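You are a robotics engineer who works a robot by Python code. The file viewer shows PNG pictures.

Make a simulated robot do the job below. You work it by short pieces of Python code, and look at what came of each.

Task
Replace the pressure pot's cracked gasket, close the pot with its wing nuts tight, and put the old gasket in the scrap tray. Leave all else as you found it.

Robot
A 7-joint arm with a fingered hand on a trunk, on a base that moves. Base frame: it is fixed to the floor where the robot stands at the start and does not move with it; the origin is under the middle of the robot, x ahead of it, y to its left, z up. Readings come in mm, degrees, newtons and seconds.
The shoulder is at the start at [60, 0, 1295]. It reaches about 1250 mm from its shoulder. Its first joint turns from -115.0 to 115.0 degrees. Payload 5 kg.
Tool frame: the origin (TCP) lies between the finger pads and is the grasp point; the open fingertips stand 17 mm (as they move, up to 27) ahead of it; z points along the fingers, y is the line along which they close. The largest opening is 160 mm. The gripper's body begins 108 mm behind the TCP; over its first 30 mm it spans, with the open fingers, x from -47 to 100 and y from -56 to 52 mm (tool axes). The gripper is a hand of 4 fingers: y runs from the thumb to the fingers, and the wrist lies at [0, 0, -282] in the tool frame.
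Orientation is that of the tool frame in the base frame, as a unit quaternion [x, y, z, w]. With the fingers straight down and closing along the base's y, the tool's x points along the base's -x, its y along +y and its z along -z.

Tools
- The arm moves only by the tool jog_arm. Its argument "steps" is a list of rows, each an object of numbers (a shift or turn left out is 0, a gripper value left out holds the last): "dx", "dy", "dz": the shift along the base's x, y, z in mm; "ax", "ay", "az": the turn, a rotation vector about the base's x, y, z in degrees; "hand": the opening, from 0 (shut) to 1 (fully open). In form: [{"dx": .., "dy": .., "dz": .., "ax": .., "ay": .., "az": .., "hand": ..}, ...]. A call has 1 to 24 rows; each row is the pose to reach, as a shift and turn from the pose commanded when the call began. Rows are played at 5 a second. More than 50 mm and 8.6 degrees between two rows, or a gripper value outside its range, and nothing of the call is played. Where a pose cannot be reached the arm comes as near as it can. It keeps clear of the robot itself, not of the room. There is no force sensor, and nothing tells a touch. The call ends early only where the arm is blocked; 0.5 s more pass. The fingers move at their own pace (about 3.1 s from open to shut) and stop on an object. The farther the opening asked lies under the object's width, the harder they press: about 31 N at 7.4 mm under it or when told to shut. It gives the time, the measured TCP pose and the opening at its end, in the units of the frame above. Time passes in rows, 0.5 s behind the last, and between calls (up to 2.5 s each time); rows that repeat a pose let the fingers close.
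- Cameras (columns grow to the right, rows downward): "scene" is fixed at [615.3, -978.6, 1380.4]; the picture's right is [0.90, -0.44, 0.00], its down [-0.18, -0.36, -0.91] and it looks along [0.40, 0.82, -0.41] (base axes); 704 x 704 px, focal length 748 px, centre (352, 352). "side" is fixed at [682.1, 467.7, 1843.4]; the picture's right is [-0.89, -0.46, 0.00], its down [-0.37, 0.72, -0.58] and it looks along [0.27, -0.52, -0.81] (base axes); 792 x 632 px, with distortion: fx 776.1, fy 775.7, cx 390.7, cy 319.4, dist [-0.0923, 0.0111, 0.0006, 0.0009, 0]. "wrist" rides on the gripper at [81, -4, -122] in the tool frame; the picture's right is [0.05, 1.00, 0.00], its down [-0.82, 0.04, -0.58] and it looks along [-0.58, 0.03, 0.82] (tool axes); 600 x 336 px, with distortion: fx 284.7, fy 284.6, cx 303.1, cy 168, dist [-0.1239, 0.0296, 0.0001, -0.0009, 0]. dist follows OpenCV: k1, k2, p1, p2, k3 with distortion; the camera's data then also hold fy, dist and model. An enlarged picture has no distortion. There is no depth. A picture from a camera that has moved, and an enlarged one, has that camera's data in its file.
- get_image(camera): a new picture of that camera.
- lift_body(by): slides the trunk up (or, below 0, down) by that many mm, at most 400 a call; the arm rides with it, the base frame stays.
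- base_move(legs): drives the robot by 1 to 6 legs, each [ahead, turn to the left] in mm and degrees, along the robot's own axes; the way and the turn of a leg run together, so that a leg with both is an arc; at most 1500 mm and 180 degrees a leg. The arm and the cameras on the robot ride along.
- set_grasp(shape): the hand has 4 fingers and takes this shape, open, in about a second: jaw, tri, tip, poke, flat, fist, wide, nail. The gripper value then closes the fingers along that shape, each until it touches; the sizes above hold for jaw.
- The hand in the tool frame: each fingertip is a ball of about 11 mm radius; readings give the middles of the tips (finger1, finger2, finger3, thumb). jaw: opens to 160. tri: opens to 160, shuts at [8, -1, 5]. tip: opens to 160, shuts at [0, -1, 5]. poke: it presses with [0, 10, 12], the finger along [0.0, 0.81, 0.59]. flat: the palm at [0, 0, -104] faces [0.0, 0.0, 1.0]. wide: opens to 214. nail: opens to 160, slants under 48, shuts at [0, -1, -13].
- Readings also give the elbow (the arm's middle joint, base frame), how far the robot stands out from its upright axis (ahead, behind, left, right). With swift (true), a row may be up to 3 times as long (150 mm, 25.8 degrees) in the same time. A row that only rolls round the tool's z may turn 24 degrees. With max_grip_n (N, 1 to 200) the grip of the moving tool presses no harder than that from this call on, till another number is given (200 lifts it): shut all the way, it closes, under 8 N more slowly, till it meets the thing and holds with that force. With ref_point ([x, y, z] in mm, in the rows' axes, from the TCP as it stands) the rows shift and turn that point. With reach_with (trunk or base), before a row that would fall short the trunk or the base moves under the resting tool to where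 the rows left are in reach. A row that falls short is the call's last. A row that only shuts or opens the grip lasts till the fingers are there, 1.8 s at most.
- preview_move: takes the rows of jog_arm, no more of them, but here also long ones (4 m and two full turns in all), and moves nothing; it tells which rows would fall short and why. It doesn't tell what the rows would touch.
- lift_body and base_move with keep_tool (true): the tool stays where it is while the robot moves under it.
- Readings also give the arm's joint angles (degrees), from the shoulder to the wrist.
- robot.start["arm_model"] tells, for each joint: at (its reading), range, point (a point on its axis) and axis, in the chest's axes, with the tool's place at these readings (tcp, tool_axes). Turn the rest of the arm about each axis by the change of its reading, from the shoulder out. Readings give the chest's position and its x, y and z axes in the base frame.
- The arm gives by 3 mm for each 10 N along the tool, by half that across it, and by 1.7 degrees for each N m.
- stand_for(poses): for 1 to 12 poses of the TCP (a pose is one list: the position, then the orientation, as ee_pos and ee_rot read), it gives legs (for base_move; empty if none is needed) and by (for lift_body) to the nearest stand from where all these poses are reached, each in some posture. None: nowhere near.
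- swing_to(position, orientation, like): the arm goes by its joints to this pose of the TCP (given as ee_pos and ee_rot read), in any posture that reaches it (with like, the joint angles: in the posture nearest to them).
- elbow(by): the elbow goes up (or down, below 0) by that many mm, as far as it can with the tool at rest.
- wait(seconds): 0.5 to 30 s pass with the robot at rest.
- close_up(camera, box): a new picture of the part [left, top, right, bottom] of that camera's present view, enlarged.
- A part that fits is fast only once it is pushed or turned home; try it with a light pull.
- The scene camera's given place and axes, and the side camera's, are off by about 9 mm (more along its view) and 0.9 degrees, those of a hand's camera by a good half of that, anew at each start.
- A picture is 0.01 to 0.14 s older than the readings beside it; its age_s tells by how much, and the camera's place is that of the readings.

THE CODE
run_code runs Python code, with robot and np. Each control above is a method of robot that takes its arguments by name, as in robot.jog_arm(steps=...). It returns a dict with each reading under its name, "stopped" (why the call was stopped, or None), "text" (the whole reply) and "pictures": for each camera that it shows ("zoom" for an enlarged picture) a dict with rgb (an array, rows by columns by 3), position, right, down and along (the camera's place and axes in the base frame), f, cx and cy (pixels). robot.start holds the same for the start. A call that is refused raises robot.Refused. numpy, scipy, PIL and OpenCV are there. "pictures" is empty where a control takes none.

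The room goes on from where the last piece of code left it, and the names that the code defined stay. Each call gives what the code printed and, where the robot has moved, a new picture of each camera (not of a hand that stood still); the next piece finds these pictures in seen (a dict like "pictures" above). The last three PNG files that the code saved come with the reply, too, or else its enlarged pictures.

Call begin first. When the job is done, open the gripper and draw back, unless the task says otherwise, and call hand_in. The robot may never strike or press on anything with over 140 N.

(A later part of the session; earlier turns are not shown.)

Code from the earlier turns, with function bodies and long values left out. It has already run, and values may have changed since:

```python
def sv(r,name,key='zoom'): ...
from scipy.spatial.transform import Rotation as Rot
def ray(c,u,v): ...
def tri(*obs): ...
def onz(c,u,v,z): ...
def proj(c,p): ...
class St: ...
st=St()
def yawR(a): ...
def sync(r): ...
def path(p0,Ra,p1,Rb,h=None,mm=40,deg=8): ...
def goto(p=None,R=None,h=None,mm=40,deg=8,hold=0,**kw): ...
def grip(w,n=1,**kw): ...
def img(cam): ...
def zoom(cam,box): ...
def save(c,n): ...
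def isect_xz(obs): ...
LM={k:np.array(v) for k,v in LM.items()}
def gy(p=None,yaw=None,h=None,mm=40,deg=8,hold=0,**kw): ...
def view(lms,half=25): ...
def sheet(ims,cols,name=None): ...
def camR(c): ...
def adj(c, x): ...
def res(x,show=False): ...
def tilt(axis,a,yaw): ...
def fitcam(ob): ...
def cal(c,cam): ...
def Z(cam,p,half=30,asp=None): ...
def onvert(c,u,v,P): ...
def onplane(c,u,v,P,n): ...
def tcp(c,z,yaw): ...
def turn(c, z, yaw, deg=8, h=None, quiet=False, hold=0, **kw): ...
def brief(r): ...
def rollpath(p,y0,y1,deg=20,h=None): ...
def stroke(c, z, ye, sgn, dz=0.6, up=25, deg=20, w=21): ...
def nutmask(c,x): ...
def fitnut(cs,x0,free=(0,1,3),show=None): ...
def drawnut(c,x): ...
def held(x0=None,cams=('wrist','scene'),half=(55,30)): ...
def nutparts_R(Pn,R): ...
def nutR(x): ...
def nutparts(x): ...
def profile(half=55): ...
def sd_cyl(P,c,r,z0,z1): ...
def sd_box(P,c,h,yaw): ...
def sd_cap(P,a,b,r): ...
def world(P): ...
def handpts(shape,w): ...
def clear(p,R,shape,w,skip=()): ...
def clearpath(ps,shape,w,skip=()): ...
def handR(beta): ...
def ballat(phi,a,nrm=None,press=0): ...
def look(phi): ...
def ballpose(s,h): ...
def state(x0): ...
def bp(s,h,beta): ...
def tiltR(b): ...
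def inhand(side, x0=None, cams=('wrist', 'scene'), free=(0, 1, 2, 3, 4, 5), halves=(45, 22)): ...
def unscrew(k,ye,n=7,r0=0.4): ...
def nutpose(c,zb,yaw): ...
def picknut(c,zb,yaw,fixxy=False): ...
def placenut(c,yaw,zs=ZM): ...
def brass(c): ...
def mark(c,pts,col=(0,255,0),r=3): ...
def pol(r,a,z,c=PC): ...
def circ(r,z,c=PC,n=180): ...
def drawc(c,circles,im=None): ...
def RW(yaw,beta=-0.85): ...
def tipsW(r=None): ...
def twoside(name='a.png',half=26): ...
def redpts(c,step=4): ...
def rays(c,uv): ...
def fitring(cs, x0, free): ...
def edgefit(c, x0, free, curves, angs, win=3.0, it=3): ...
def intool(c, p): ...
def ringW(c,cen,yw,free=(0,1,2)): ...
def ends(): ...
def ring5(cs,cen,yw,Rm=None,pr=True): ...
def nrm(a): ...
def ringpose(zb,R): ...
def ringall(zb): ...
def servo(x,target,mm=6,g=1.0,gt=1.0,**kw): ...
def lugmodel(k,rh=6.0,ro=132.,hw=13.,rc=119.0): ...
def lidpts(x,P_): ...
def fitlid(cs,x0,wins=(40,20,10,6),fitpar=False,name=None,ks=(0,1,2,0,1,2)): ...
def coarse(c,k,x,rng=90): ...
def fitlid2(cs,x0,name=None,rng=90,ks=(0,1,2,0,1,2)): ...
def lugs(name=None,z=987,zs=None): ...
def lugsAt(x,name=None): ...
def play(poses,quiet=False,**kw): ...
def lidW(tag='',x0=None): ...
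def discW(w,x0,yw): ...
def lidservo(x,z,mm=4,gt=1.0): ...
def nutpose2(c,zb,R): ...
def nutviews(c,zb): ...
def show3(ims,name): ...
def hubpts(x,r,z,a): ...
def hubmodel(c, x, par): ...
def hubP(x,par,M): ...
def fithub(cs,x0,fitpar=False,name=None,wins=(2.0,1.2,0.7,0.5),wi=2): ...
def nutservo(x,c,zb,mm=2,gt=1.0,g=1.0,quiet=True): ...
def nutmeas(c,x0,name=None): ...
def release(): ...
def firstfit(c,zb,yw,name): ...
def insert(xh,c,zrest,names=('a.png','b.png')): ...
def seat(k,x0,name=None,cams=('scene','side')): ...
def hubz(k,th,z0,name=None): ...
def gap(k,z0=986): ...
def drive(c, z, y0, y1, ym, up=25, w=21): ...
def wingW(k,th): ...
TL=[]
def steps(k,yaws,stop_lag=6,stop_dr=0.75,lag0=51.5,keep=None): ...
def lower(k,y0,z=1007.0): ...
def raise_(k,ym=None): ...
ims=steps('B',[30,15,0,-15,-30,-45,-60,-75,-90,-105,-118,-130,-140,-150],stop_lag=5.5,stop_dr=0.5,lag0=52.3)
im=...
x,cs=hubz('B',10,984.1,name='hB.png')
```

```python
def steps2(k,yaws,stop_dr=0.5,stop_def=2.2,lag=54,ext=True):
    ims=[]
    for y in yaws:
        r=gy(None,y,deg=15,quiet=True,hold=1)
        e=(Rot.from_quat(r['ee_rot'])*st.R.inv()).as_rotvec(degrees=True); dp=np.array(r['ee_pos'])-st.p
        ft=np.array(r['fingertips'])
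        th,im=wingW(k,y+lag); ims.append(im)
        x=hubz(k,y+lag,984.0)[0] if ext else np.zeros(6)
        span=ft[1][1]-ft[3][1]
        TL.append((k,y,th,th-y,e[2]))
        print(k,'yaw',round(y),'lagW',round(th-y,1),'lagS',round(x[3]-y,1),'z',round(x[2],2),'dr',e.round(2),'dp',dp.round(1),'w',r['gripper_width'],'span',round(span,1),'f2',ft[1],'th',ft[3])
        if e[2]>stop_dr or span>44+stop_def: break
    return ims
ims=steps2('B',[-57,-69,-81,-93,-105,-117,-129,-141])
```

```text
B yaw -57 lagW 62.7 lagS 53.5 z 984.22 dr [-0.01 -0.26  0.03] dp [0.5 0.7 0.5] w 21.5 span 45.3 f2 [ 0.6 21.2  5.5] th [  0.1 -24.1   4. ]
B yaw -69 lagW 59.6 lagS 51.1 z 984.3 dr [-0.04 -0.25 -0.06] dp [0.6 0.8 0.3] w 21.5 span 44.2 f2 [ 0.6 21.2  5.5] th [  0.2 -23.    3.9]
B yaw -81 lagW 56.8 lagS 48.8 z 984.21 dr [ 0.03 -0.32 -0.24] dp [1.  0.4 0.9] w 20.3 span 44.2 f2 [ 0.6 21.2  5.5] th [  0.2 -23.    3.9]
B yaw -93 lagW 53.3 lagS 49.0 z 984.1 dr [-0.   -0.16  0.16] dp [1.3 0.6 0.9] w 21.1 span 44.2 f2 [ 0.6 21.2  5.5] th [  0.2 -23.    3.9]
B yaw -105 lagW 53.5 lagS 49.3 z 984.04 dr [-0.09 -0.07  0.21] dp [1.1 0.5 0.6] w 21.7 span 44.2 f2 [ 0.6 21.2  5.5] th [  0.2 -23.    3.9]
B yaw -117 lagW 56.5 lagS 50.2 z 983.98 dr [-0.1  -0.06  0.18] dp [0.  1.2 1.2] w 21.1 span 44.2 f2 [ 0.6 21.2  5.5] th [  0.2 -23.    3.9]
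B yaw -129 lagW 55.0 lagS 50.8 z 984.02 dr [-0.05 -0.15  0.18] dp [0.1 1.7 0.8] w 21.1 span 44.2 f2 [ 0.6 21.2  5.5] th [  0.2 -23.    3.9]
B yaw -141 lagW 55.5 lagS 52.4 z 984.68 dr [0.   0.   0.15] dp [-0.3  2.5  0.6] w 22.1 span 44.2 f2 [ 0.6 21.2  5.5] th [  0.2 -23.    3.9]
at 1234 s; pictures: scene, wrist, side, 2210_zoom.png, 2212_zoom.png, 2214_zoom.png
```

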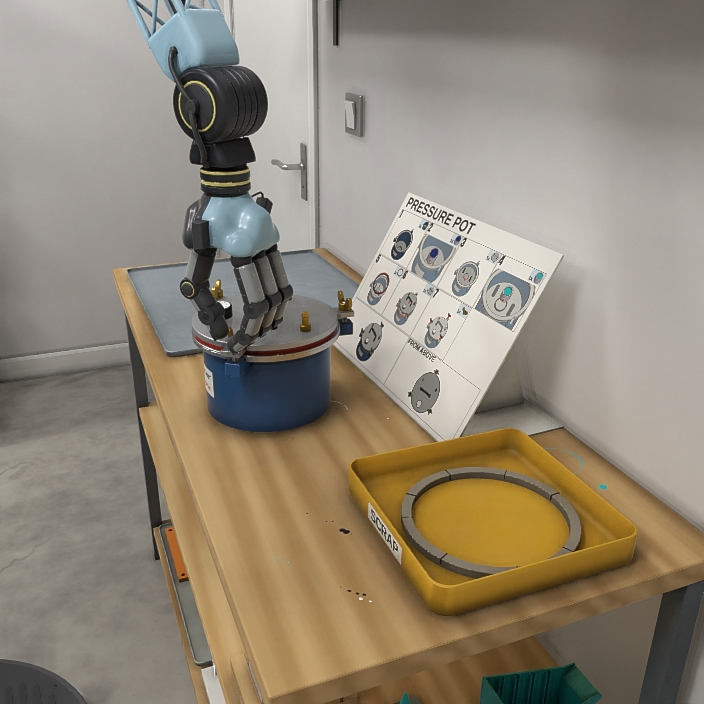

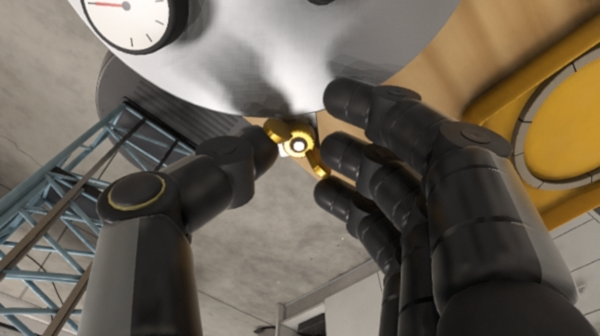

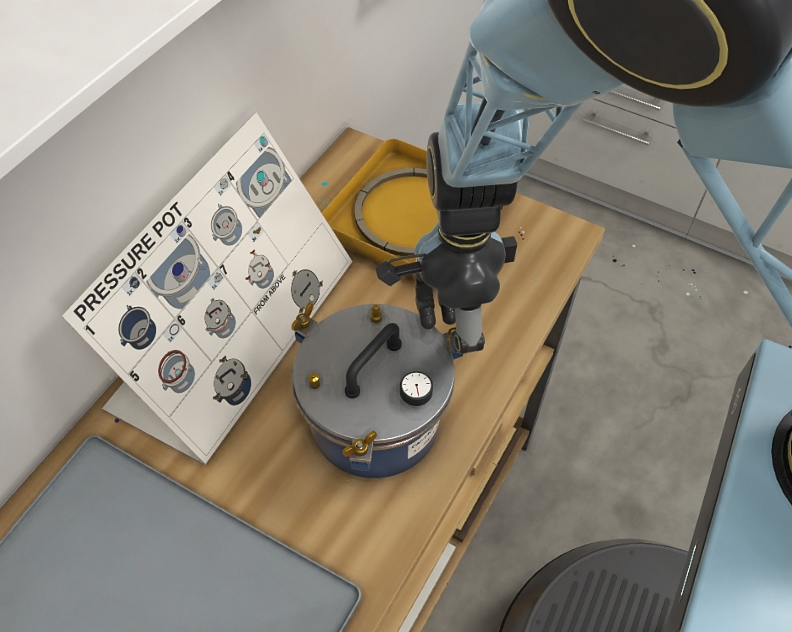

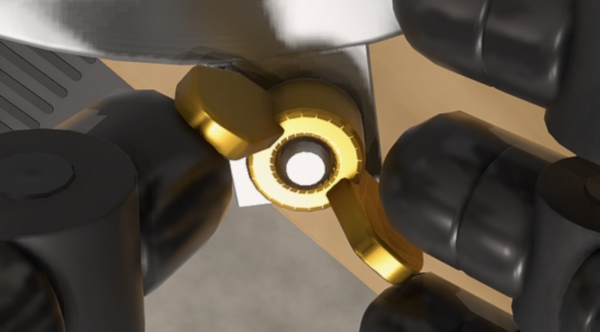

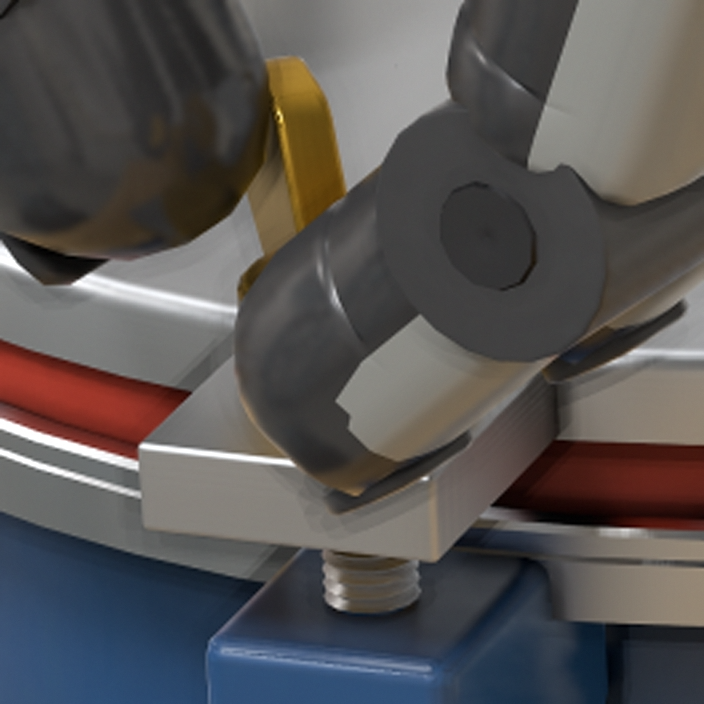

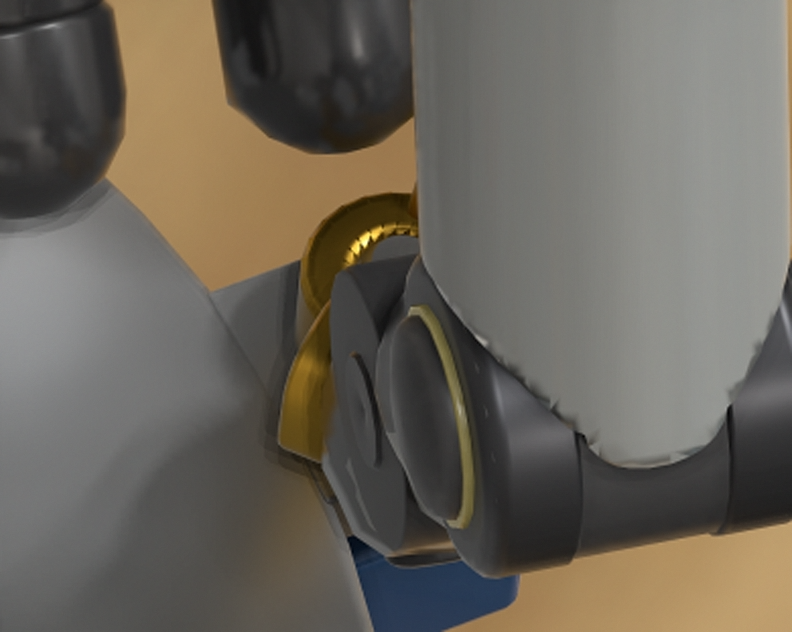

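```python
raise_('B')
gy(np.r_[LM['B'][:2],1068],mm=20,quiet=True)
gy(None,61,deg=20,quiet=True)
gy(np.r_[LM['C'][:2],1068],mm=30,quiet=True,hold=1)
for k,th in [('A',60.6),('B',91)]:
    x,cs=hubz(k,th,984.0,name='h'+k+'.png'); print(k,np.round(x,2))
lower('C',61,1006.8)
TL.append(('-',0,0,0,0))
ims=steps2('C',[30,15,0,-15,-30,-45,-60,-75,-90,-105,-118,-130,-140],ext=False)
```

```text
A [909.62 110.41 983.71  62.64   0.     0.  ]
B [874.4  -92.05 983.83  90.71   0.     0.  ]
C yaw 30 lagW 56.7 lagS -30.0 z 0.0 dr [ 0.17 -0.19 -0.34] dp [-0.1 -0.  -0.2] w 21.0 span 45.5 f2 [-0.7 22.5  6.3] th [  0.2 -23.    3.9]
C yaw 15 lagW 58.3 lagS -15.0 z 0.0 dr [ 0.23  0.03 -0.07] dp [1.2 1.5 1.5] w 21.2 span 44.7 f2 [ 0.5 20.8  6.2] th [ -0.2 -23.9   4.3]
C yaw 0 lagW 59.7 lagS 0.0 z 0.0 dr [0.34 0.   0.  ] dp [1.1 1.2 1.1] w 22.0 span 43.5 f2 [ 0.5 20.8  6.2] th [  0.2 -22.7   3.3]
C yaw -15 lagW 59.4 lagS 15.0 z 0.0 dr [ 0.33 -0.16 -0.17] dp [1.3 1.4 1. ] w 21.3 span 43.5 f2 [ 0.5 20.8  6.2] th [  0.2 -22.7   3.3]
C yaw -30 lagW 61.8 lagS 30.0 z 0.0 dr [-0.11  0.03 -0.02] dp [1.5 1.1 1. ] w 21.2 span 43.5 f2 [ 0.5 20.8  6.2] th [  0.2 -22.7   3.3]
C yaw -45 lagW 60.5 lagS 45.0 z 0.0 dr [0.04 0.11 0.08] dp [0.6 0.8 1.6] w 21.2 span 43.5 f2 [ 0.5 20.8  6.2] th [  0.2 -22.7   3.3]
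C yaw -60 lagW 56.8 lagS 60.0 z 0.0 dr [-0.1   0.06  0.1 ] dp [0.4 0.5 1.5] w 20.4 span 43.5 f2 [ 0.5 20.8  6.2] th [  0.2 -22.7   3.3]
C yaw -75 lagW 55.4 lagS 75.0 z 0.0 dr [-0.28 -0.36 -0.05] dp [0.3 0.8 2. ] w 22.4 span 44.0 f2 [ 0.5 20.8  6.2] th [  0.2 -23.2   4.8]
C yaw -90 lagW 52.5 lagS 90.0 z 0.0 dr [-0.16 -0.16 -0.  ] dp [0.2 1.  1.9] w 20.4 span 44.2 f2 [ 0.5 20.8  6.2] th [  0.4 -23.4   4.3]
C yaw -105 lagW 52.6 lagS 105.0 z 0.0 dr [-0.25 -0.05 -0.11] dp [0.3 0.8 2. ] w 20.3 span 44.2 f2 [ 0.5 20.8  6.2] th [  0.4 -23.4   4.3]
C yaw -118 lagW 51.8 lagS 118.0 z 0.0 dr [-0.06  0.1  -0.15] dp [0.1 0.9 1.9] w 21.6 span 44.2 f2 [ 0.5 20.8  6.2] th [  0.4 -23.4   4.3]
C yaw -130 lagW 52.1 lagS 130.0 z 0.0 dr [-0.05  0.1   0.05] dp [0.5 1.7 1.3] w 21.6 span 44.2 f2 [ 0.5 20.8  6.2] th [  0.4 -23.4   4.3]
C yaw -140 lagW 54.0 lagS 140.0 z 0.0 dr [-0.08  0.22  0.13] dp [-0.6  3.3  0.8] w 21.4 span 44.2 f2 [ 0.5 20.8  6.2] th [  0.4 -23.4   4.3]
at 1254 s; pictures: scene, wrist, side, hA.png, hB.png
```

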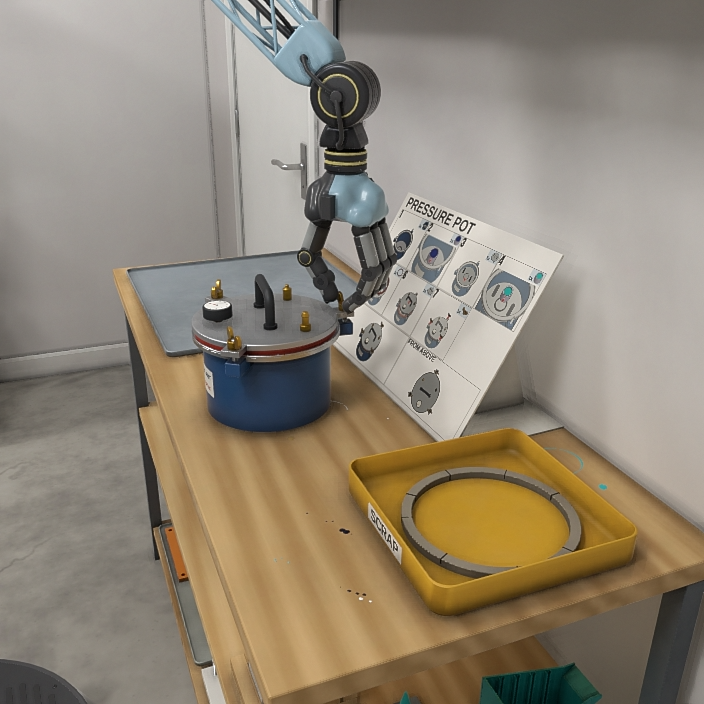

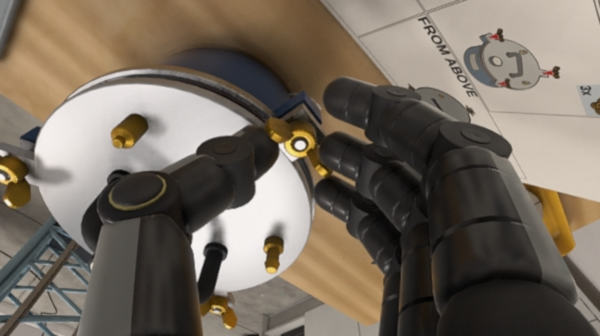

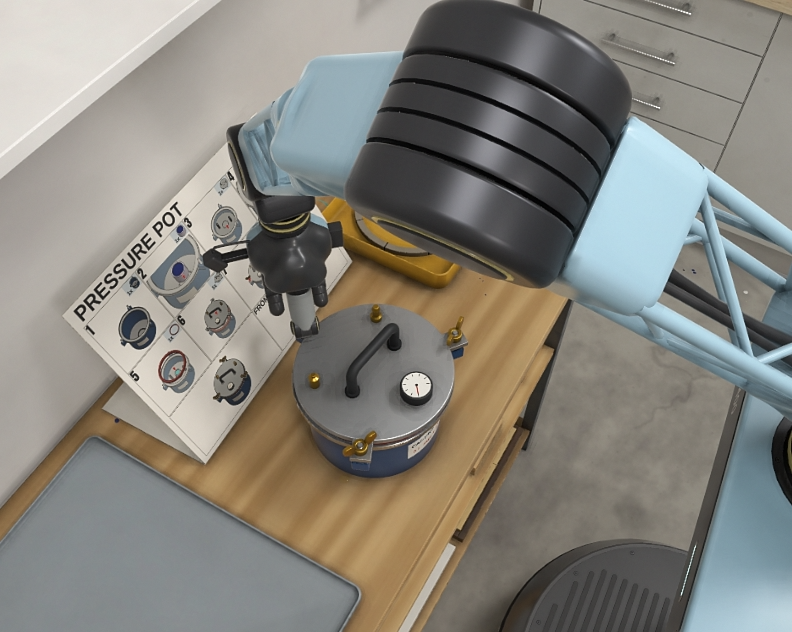

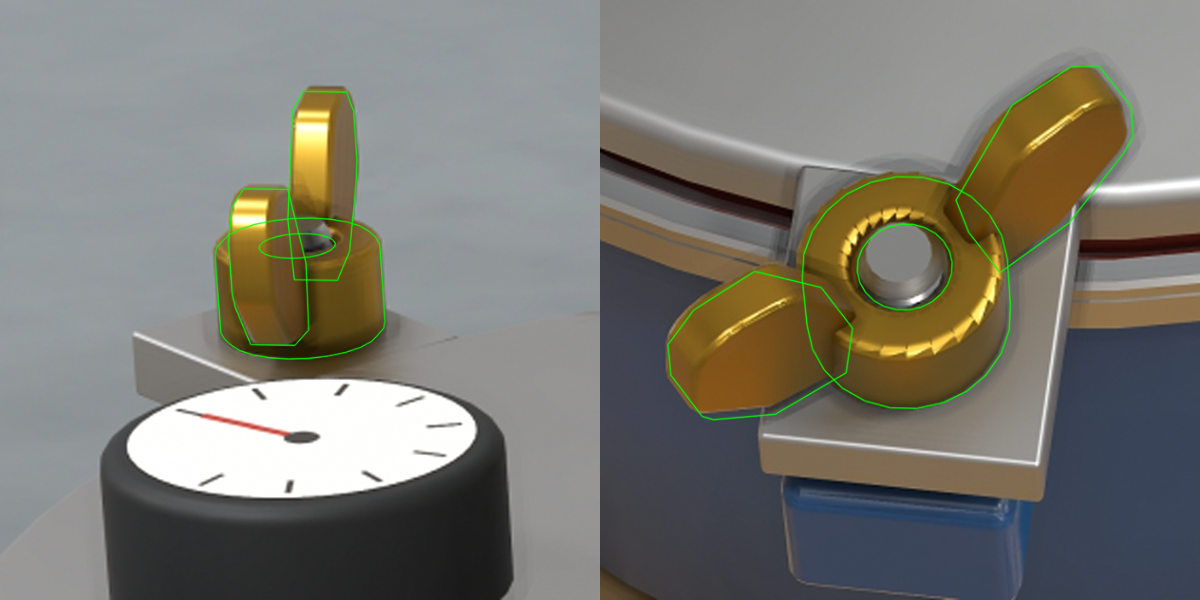

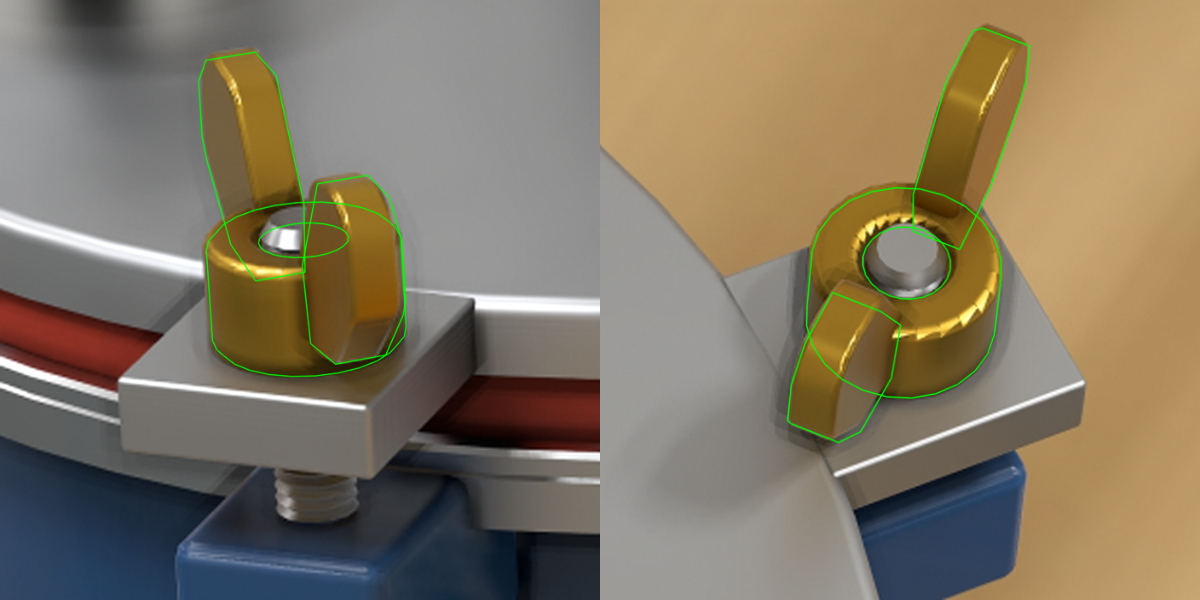

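```python
ims=steps2('C',[-150,-160,-170,-180,-190,-200,-210,-220],ext=False); print(st.r['joint angles'],st.r['elbow'] if 'elbow' in st.r else '')
```

```text
C yaw -150 lagW 51.1 lagS 150.0 z 0.0 dr [-0.03  0.11  0.13] dp [1.3 2.5 1.4] w 21.4 span 44.2 f2 [ 0.5 20.8  6.2] th [  0.4 -23.4   4.3]
C yaw -160 lagW 52.5 lagS 160.0 z 0.0 dr [ 0.09  0.13 -0.19] dp [1.7 2.1 1.4] w 21.1 span 44.2 f2 [ 0.5 20.8  6.2] th [  0.4 -23.4   4.3]
C yaw -170 lagW 55.5 lagS 170.0 z 0.0 dr [ 0.22  0.13 -0.13] dp [1.4 1.9 1.9] w 20.6 span 44.2 f2 [ 0.5 20.8  6.2] th [  0.4 -23.4   4.3]
C yaw -180 lagW 54.7 lagS 180.0 z 0.0 dr [-0.    0.34 -0.11] dp [ 0.2  2.9 -0.4] w 21.8 span 44.2 f2 [ 0.5 20.8  6.2] th [  0.4 -23.4   4.3]
C yaw -190 lagW 53.1 lagS 190.0 z 0.0 dr [ 0.02  0.23 -0.1 ] dp [ 0.1  2.7 -0.5] w 21.8 span 44.2 f2 [ 0.5 20.8  6.2] th [  0.4 -23.4   4.3]
C yaw -200 lagW 54.2 lagS 200.0 z 0.0 dr [0.06 0.34 0.08] dp [ 0.2  2.8 -0.4] w 20.4 span 44.4 f2 [ 0.2 21.   7.2] th [  0.4 -23.4   4.3]
C yaw -210 lagW 53.9 lagS 210.0 z 0.0 dr [ 0.06  0.22 -0.13] dp [ 0.4  2.5 -0.4] w 20.7 span 44.4 f2 [ 0.2 21.   7.2] th [  0.4 -23.4   4.3]
C yaw -220 lagW 53.6 lagS 220.0 z 0.0 dr [ 0.19  0.18 -0.13] dp [0.4 1.  0.3] w 20.6 span 44.2 f2 [ 0.  20.8  6. ] th [  0.4 -23.4   4.3]
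[-40.2, 58.0, -60.8, 105.8, 61.9, 57.4, 81.5] [778.0, 254.8, 1522.7]
at 1259 s; pictures: scene, wrist, side, 2289_zoom.png, 2292_zoom.png, 2295_zoom.png
```

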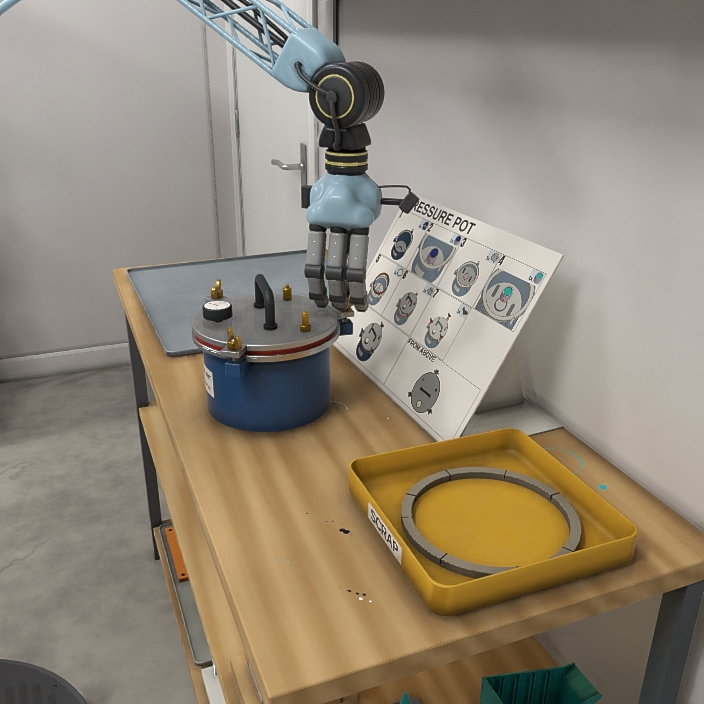

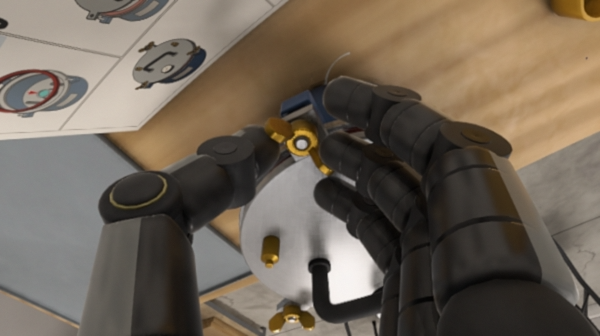

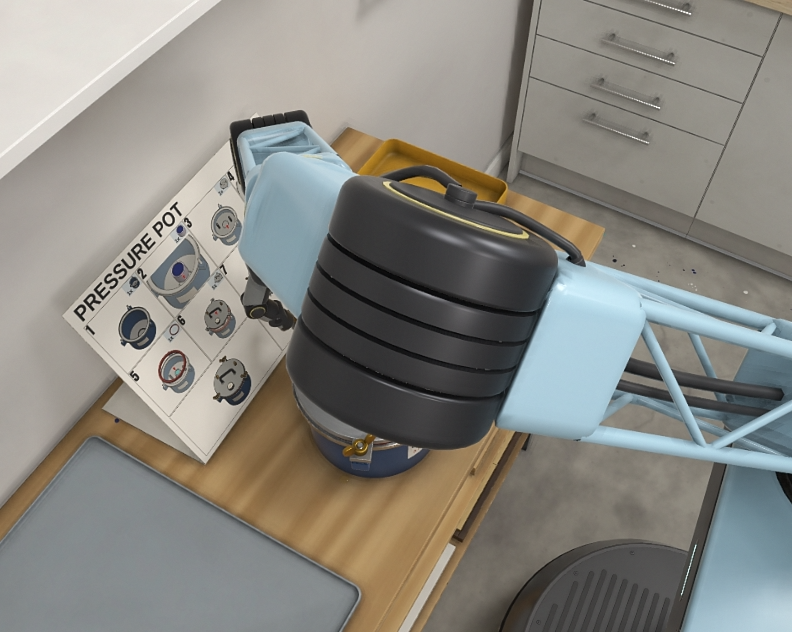

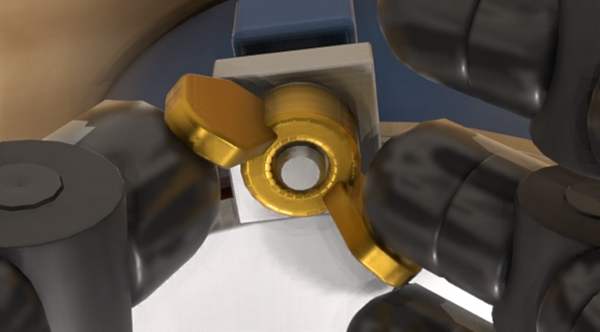

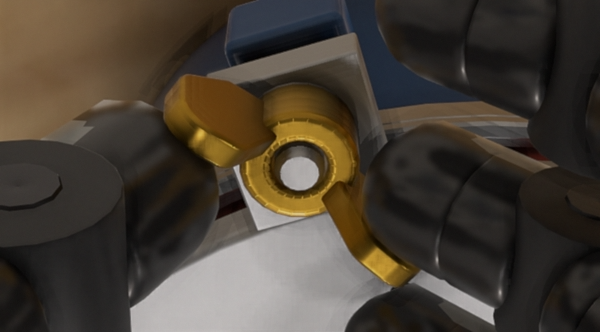

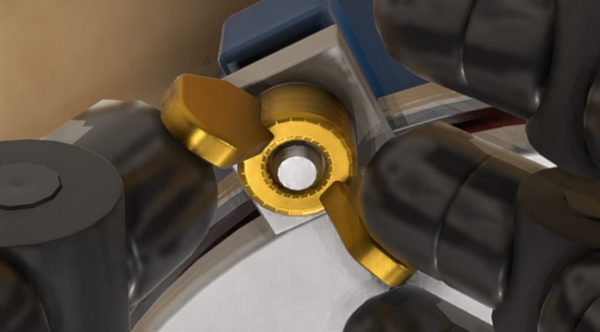

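```python
raise_('C',-8)
x,cs=hubz('C',12,983.8,name='hC.png'); print(np.round(x,2), st.r['elbow'])
lower('C',-8,1006.6)
TL.append(('-',0,0,0,0))
ims=steps2('C',[-40,-52,-64,-76,-86,-96,-106,-116,-126,-136,-146],ext=False)
```

```text
[1067.82  -22.05  983.44   16.24    0.      0.  ] [752.2, 55.5, 1644.6]
C yaw -40 lagW 58.1 lagS 40.0 z 0.0 dr [-0.23 -0.28 -0.13] dp [1.1 1.  0.5] w 21.3 span 44.5 f2 [ 0.  20.8  6. ] th [ -0.2 -23.7   3. ]
C yaw -52 lagW 58.0 lagS 52.0 z 0.0 dr [-0.1  -0.21 -0.21] dp [-0.1  1.2  1.4] w 21.4 span 44.3 f2 [ 0.  20.8  6. ] th [ -0.6 -23.5   4.8]
C yaw -64 lagW 58.5 lagS 64.0 z 0.0 dr [-0.12 -0.19 -0.01] dp [-0.1  1.3  1.1] w 21.6 span 44.3 f2 [ 0.  20.8  6. ] th [ -0.6 -23.5   4.8]
C yaw -76 lagW 57.6 lagS 76.0 z 0.0 dr [-0.23 -0.11 -0.03] dp [0.2 1.  1.3] w 19.8 span 44.8 f2 [-0.7 20.9  7.1] th [ -0.1 -23.9   3.2]
C yaw -86 lagW 57.4 lagS 86.0 z 0.0 dr [-0.16 -0.17 -0.19] dp [-0.3  0.9  1.5] w 19.8 span 44.4 f2 [-0.3 21.   5.8] th [  0.3 -23.4   4.2]
C yaw -96 lagW 57.3 lagS 96.0 z 0.0 dr [-0.08  0.09 -0.08] dp [-0.6  0.8  1.1] w 21.1 span 44.4 f2 [-0.3 21.   5.8] th [  0.3 -23.4   4.2]
C yaw -106 lagW 57.6 lagS 106.0 z 0.0 dr [-0.16  0.02  0.06] dp [0.1 0.3 1.3] w 21.4 span 44.4 f2 [-0.3 21.   5.8] th [  0.3 -23.4   4.2]
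C yaw -116 lagW 59.0 lagS 116.0 z 0.0 dr [-0.22  0.13  0.01] dp [0.3 0.1 1.5] w 21.2 span 45.2 f2 [ 0.2 21.8  7.3] th [  0.3 -23.4   4.2]
C yaw -126 lagW 59.5 lagS 126.0 z 0.0 dr [-0.26  0.25  0.36] dp [ 0.2 -0.1  1.3] w 21.1 span 44.3 f2 [-0.3 20.9  5.9] th [  0.3 -23.4   4.2]
C yaw -136 lagW 55.1 lagS 136.0 z 0.0 dr [-0.24  0.28  0.05] dp [-0.3  0.3  1.3] w 21.4 span 45.9 f2 [ 0.1 22.5  5.9] th [  0.3 -23.4   4.2]
C yaw -146 lagW 59.6 lagS 146.0 z 0.0 dr [-0.29  0.15  0.08] dp [-0.4  0.5  1.6] w 20.5 span 45.9 f2 [ 0.1 22.5  5.9] th [  0.3 -23.4   4.2]
at 1274 s; pictures: scene, wrist, side, hC.png
```

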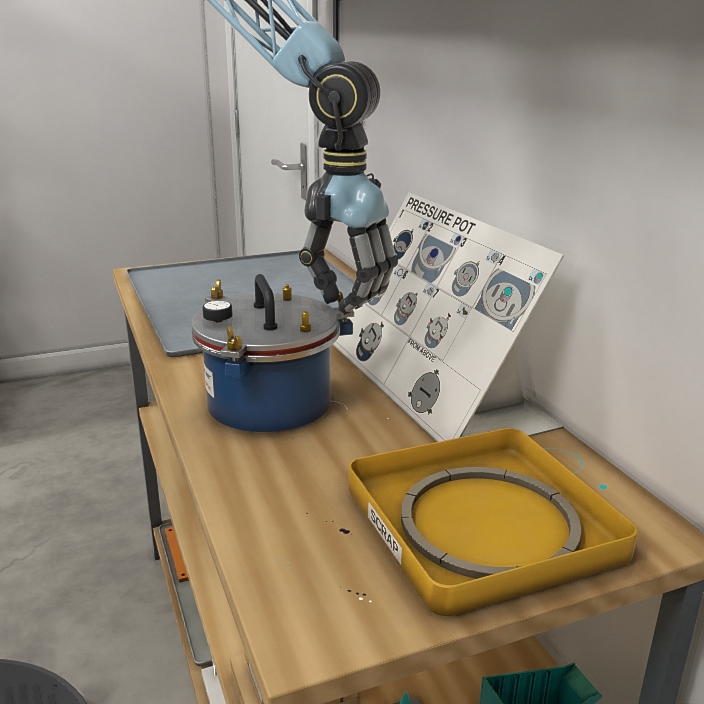

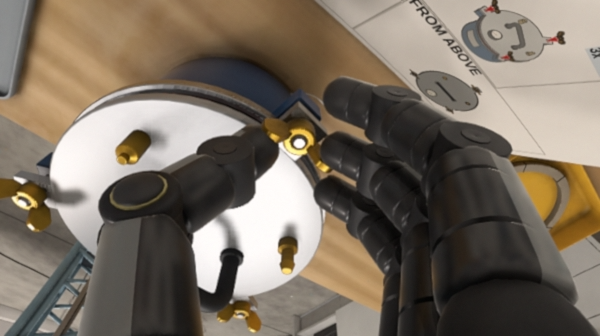

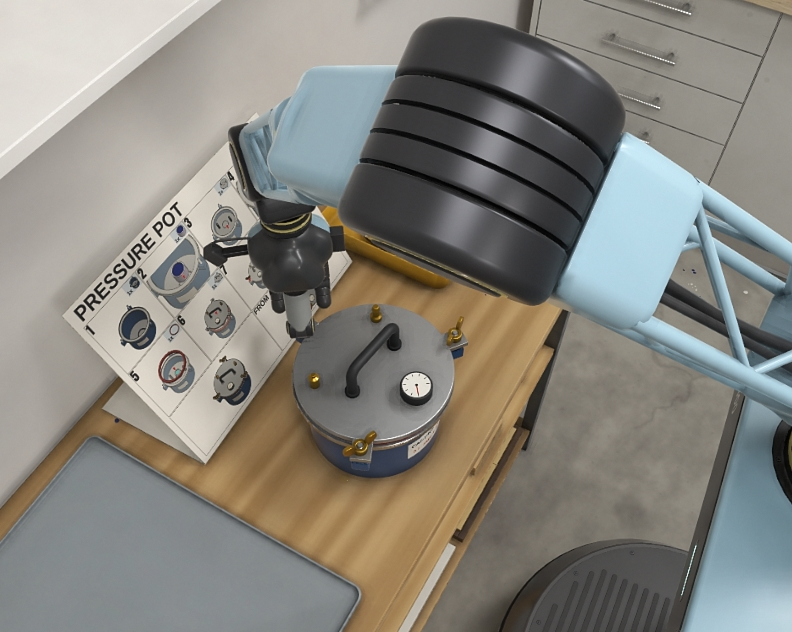

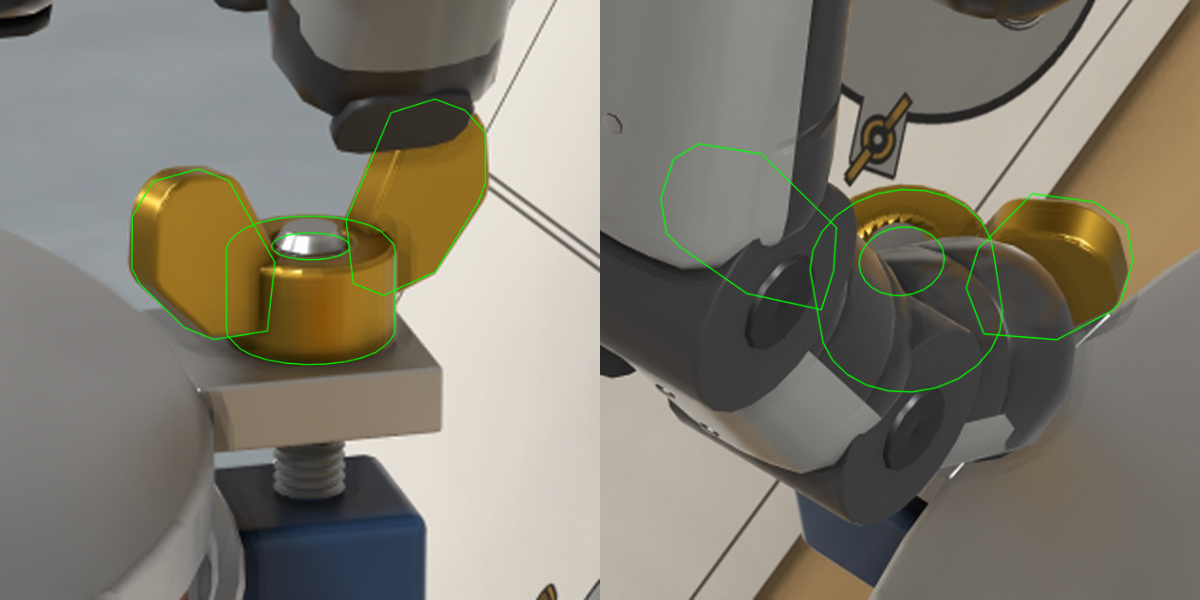

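```python
ims=steps2('C',[-153,-160,-167,-174],ext=False,stop_def=3.2)
```

```text
C yaw -153 lagW 56.7 lagS 153.0 z 0.0 dr [-0.28  0.17  0.18] dp [-1.2  0.5  0.7] w 21.1 span 45.5 f2 [-0.2 22.1  7. ] th [  0.3 -23.4   4.2]
C yaw -160 lagW 57.5 lagS 160.0 z 0.0 dr [-0.29  0.3   0.39] dp [-1.1  0.4  0.8] w 21.1 span 44.6 f2 [ 0.2 21.2  6.5] th [  0.3 -23.4   4.2]
C yaw -167 lagW 57.9 lagS 167.0 z 0.0 dr [-0.28  0.43  0.44] dp [-1.2  0.8  0.5] w 21.6 span 45.7 f2 [ 0.2 22.3  6.3] th [  0.3 -23.4   4.2]
C yaw -174 lagW 58.0 lagS 174.0 z 0.0 dr [-0.46  0.09  0.54] dp [-1.1  1.3  0.3] w 21.7 span 45.7 f2 [ 0.2 22.3  6.3] th [  0.3 -23.4   4.2]
at 1276 s; pictures: scene, wrist, side, 2346_zoom.png, 2349_zoom.png, 2352_zoom.png
```

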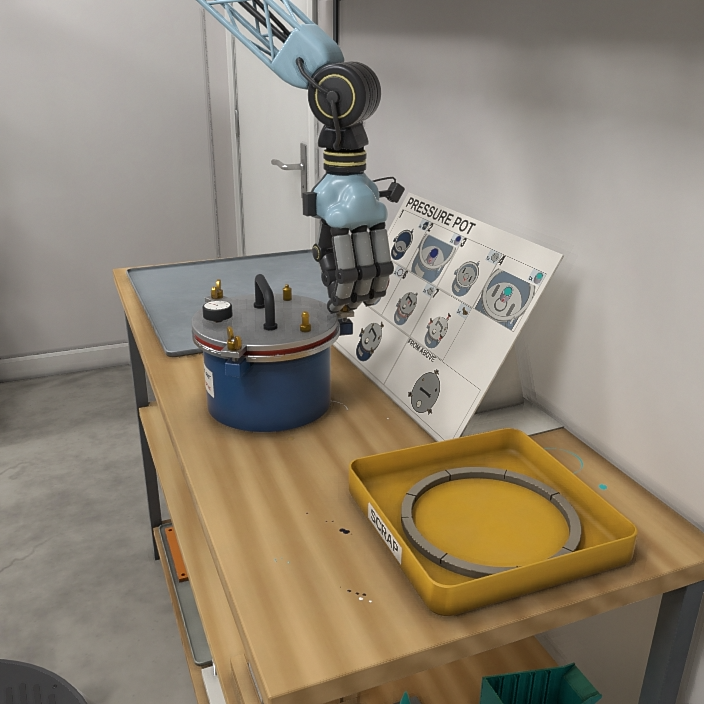

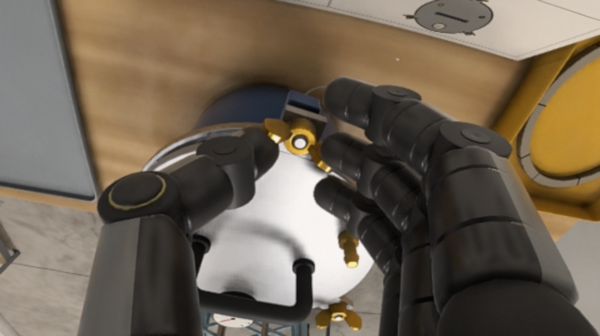

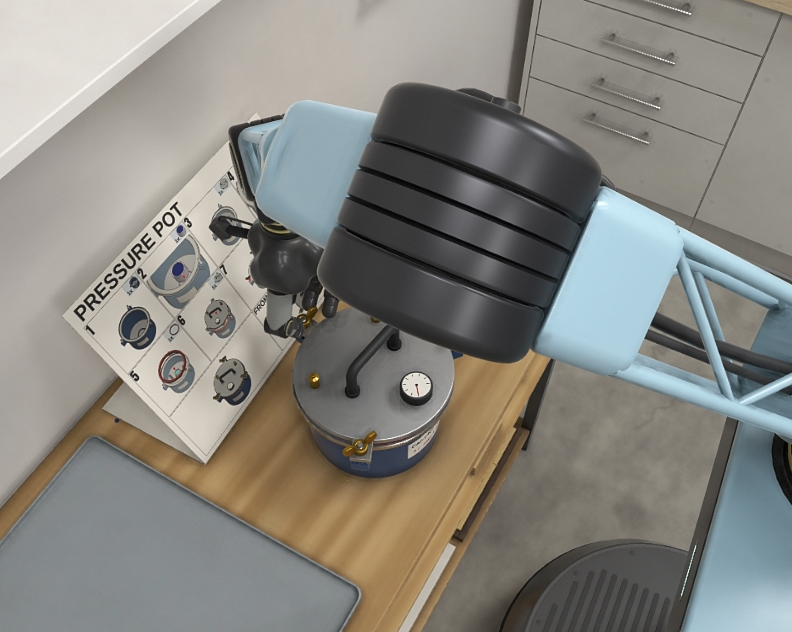

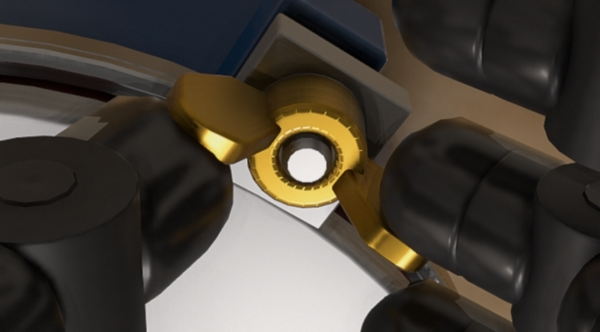

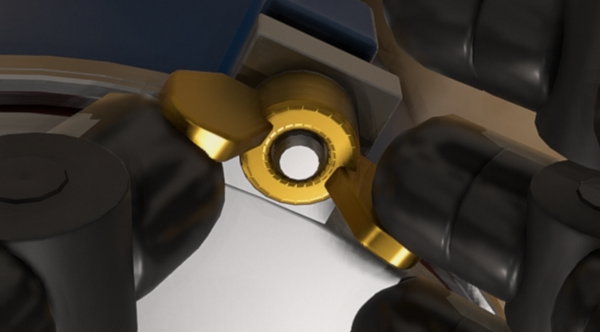

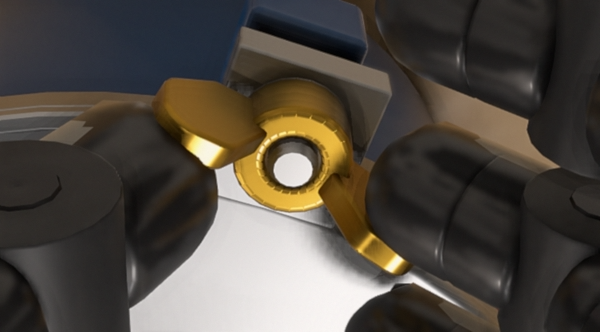

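```python
raise_('C')
gy(np.r_[LM['C'][:2],1068],mm=20,quiet=True)
gy(None,65,deg=20,quiet=True)
gy(np.r_[LM['B'][:2],1068],mm=30,quiet=True,hold=1)
for k,th in [('A',62),('C',64)]:
    x,cs=hubz(k,th,983.5,name='h'+k+'.png'); print(k,np.round(x,2))
lower('B',65,1006.6)
TL.append(('-',0,0,0,0))
ims=steps2('B',[38,26,14,2,-10,-20,-30,-40,-50,-58,-66,-74,-82,-90],stop_def=3.2)
```

```text
A [909.62 110.41 984.87  63.44   0.     0.  ]
C [1067.82  -22.05  983.31   65.9     0.      0.  ]
B yaw 38 lagW 47.4 lagS 53.3 z 983.36 dr [ 0.25 -0.03 -0.3 ] dp [1.3 1.4 1.2] w 21.7 span 44.6 f2 [ 0.2 21.2  6.2] th [  0.3 -23.4   4.2]
B yaw 26 lagW 49.1 lagS 54.3 z 983.74 dr [ 0.16 -0.2  -0.12] dp [1.6 1.7 1.2] w 21.2 span 44.6 f2 [ 0.2 21.2  6.2] th [  0.3 -23.4   4.2]
B yaw 14 lagW 52.7 lagS 57.5 z 982.91 dr [ 0.26 -0.2  -0.11] dp [1.4 1.7 1. ] w 21.7 span 45.3 f2 [ 0.2 21.2  6.2] th [ -0.7 -24.1   3.9]
B yaw 2 lagW 54.7 lagS 75.8 z 982.98 dr [ 0.23 -0.23  0.06] dp [1.2 1.2 1.1] w 20.9 span 43.6 f2 [ 0.2 21.2  6.2] th [  0.  -22.4   3. ]
B yaw -10 lagW 54.0 lagS 56.8 z 984.3 dr [ 0.21 -0.25  0.02] dp [1.5 1.9 1. ] w 20.9 span 45.6 f2 [ 0.2 21.2  6.2] th [ -0.1 -24.4   4. ]
B yaw -20 lagW 53.0 lagS 57.7 z 984.22 dr [-0.04 -0.23 -0.15] dp [1.5 1.8 1.1] w 20.5 span 45.6 f2 [ 0.2 21.2  6.2] th [ -0.1 -24.4   4. ]
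B yaw -30 lagW 56.7 lagS 58.8 z 983.91 dr [ 0.05 -0.25 -0.02] dp [1.5 1.5 1. ] w 21.1 span 45.6 f2 [ 0.2 21.2  6.2] th [ -0.1 -24.4   4. ]
B yaw -40 lagW 57.9 lagS 60.4 z 983.87 dr [ 0.14 -0.29  0.38] dp [1.6 1.6 0.9] w 21.9 span 45.6 f2 [ 0.2 21.2  6.2] th [ -0.1 -24.4   4. ]
B yaw -50 lagW 60.5 lagS 59.3 z 983.95 dr [ 0.11 -0.3   0.05] dp [1.4 1.1 0.9] w 20.9 span 43.7 f2 [ 0.2 21.2  6.2] th [ -0.2 -22.5   3.2]
B yaw -58 lagW 66.9 lagS 58.9 z 983.83 dr [-0.01 -0.26  0.36] dp [1.7 1.2 1.1] w 20.9 span 45.7 f2 [ 0.2 21.2  6.2] th [ -0.3 -24.5   5.2]
B yaw -66 lagW 66.7 lagS 58.1 z 983.77 dr [-0.03 -0.25 -0.01] dp [1.6 0.2 0.7] w 20.8 span 44.3 f2 [ 0.2 20.3  7.1] th [ -0.1 -24.    3.6]
B yaw -74 lagW 66.2 lagS 59.6 z 983.77 dr [-0.09 -0.5   0.42] dp [ 1.3 -0.1  0.3] w 22.3 span 45.7 f2 [ 0.2 21.7  6. ] th [ -0.1 -24.    3.6]
B yaw -82 lagW 62.2 lagS 59.1 z 983.75 dr [-0.14 -0.33  0.19] dp [-0.3 -0.3  0.9] w 21.5 span 45.7 f2 [ 0.3 21.7  7. ] th [ -0.1 -24.    3.6]
B yaw -90 lagW 62.0 lagS 60.2 z 983.68 dr [-0.24 -0.41  0.32] dp [-0.4 -0.4  0.9] w 21.5 span 45.3 f2 [ 0.  21.3  5.4] th [ -0.1 -24.    3.6]
at 1298 s; pictures: scene, wrist, side, hA.png, hC.png
```

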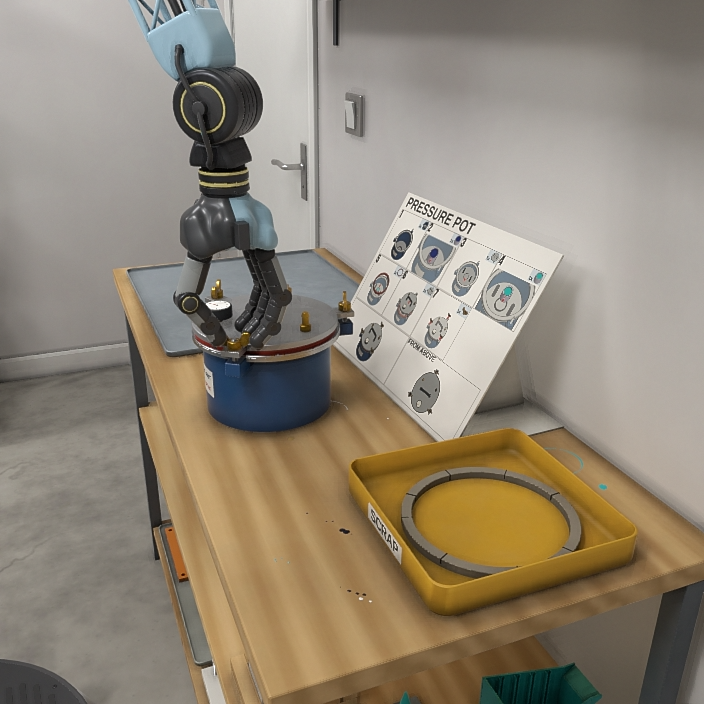

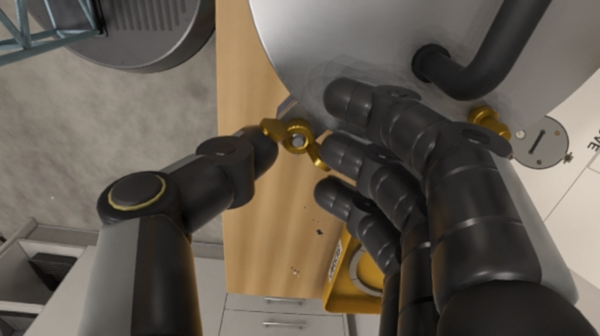

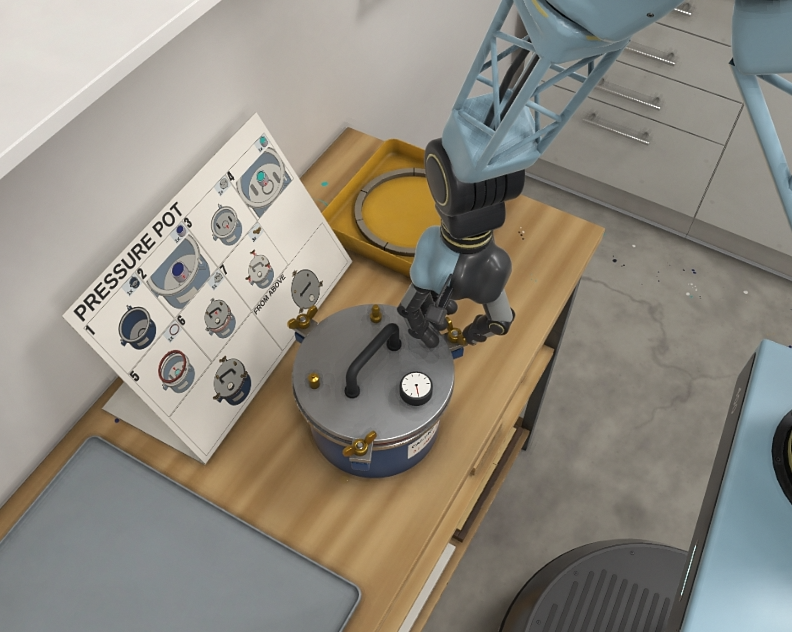

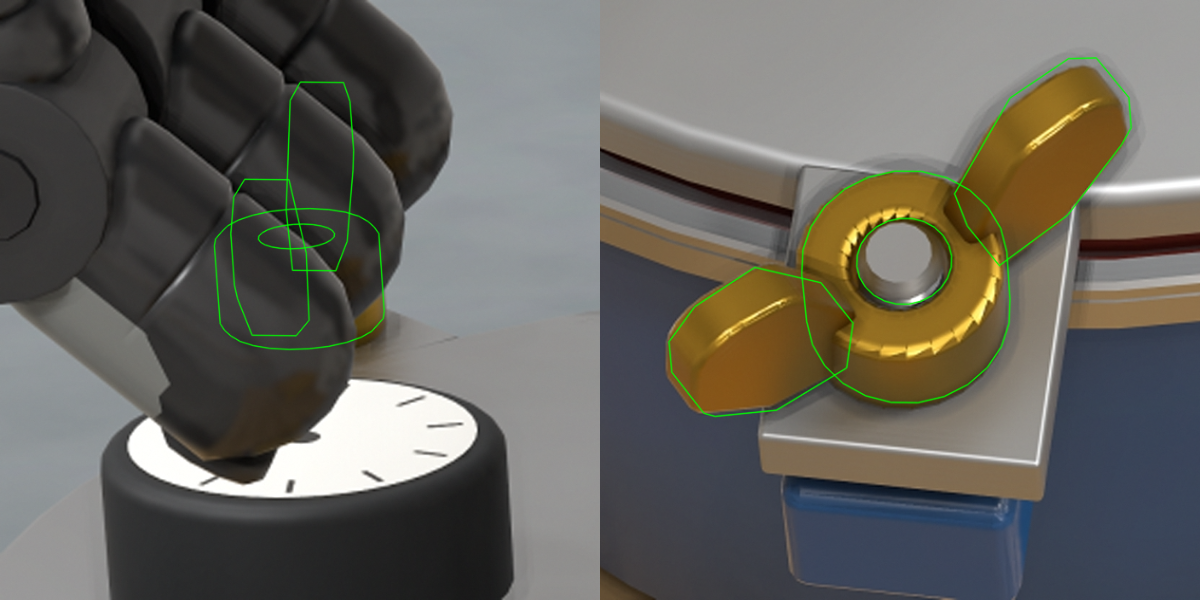

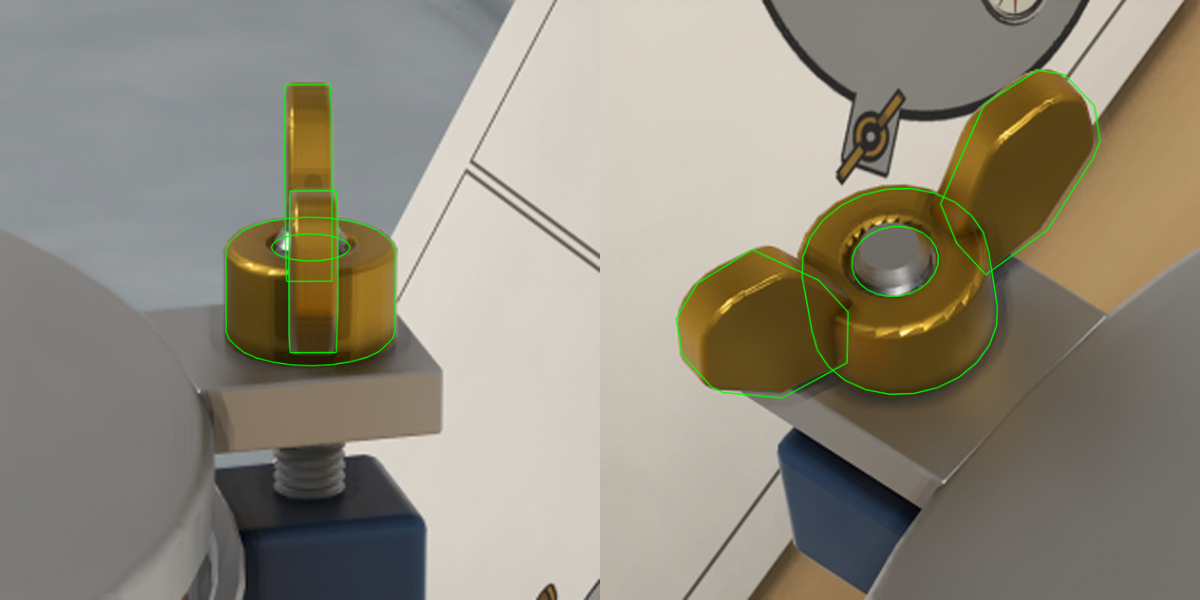

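```python
ims=steps2('B',[-96,-102,-108,-114,-120,-126,-132,-138,-144,-150],stop_def=4.5,stop_dr=0.8,lag=59)
```

```text
B yaw -96 lagW 61.8 lagS 59.8 z 983.66 dr [-0.26 -0.39  0.16] dp [-0.6  0.1  1.8] w 20.4 span 43.2 f2 [ 0.  21.3  5.4] th [ -0.3 -21.9   4.1]
B yaw -102 lagW 61.5 lagS 57.5 z 983.65 dr [-0.2  -0.31  0.39] dp [-0.5  0.1  2.1] w 20.0 span 46.1 f2 [-0.1 22.8  6.9] th [ -0.2 -23.3   5.1]
B yaw -108 lagW 62.0 lagS 57.3 z 983.62 dr [-0.19 -0.13  0.43] dp [-0.4  0.2  1.8] w 21.5 span 45.7 f2 [-0.1 22.8  6.9] th [ -0.8 -22.9   4.1]
B yaw -114 lagW 62.0 lagS 57.9 z 983.61 dr [-0.06  0.1   0.49] dp [-0.7  0.1  1.4] w 22.2 span 45.1 f2 [ 0.1 22.2  6.7] th [ -0.8 -22.9   4.1]
B yaw -120 lagW 62.3 lagS 58.4 z 983.64 dr [-0.26 -0.02  0.67] dp [-0.5 -0.   1.5] w 22.3 span 45.3 f2 [ 0.1 21.5  6.7] th [  0.8 -23.8   4.1]
B yaw -126 lagW 63.7 lagS 58.7 z 983.63 dr [-0.46 -0.11  0.92] dp [-0.8  0.2  1.6] w 21.9 span 44.5 f2 [-0.1 21.9  6.8] th [ -0.1 -22.6   4. ]
at 1302 s; pictures: scene, wrist, side, 2506_zoom.png, 2508_zoom.png, 2510_zoom.png
```

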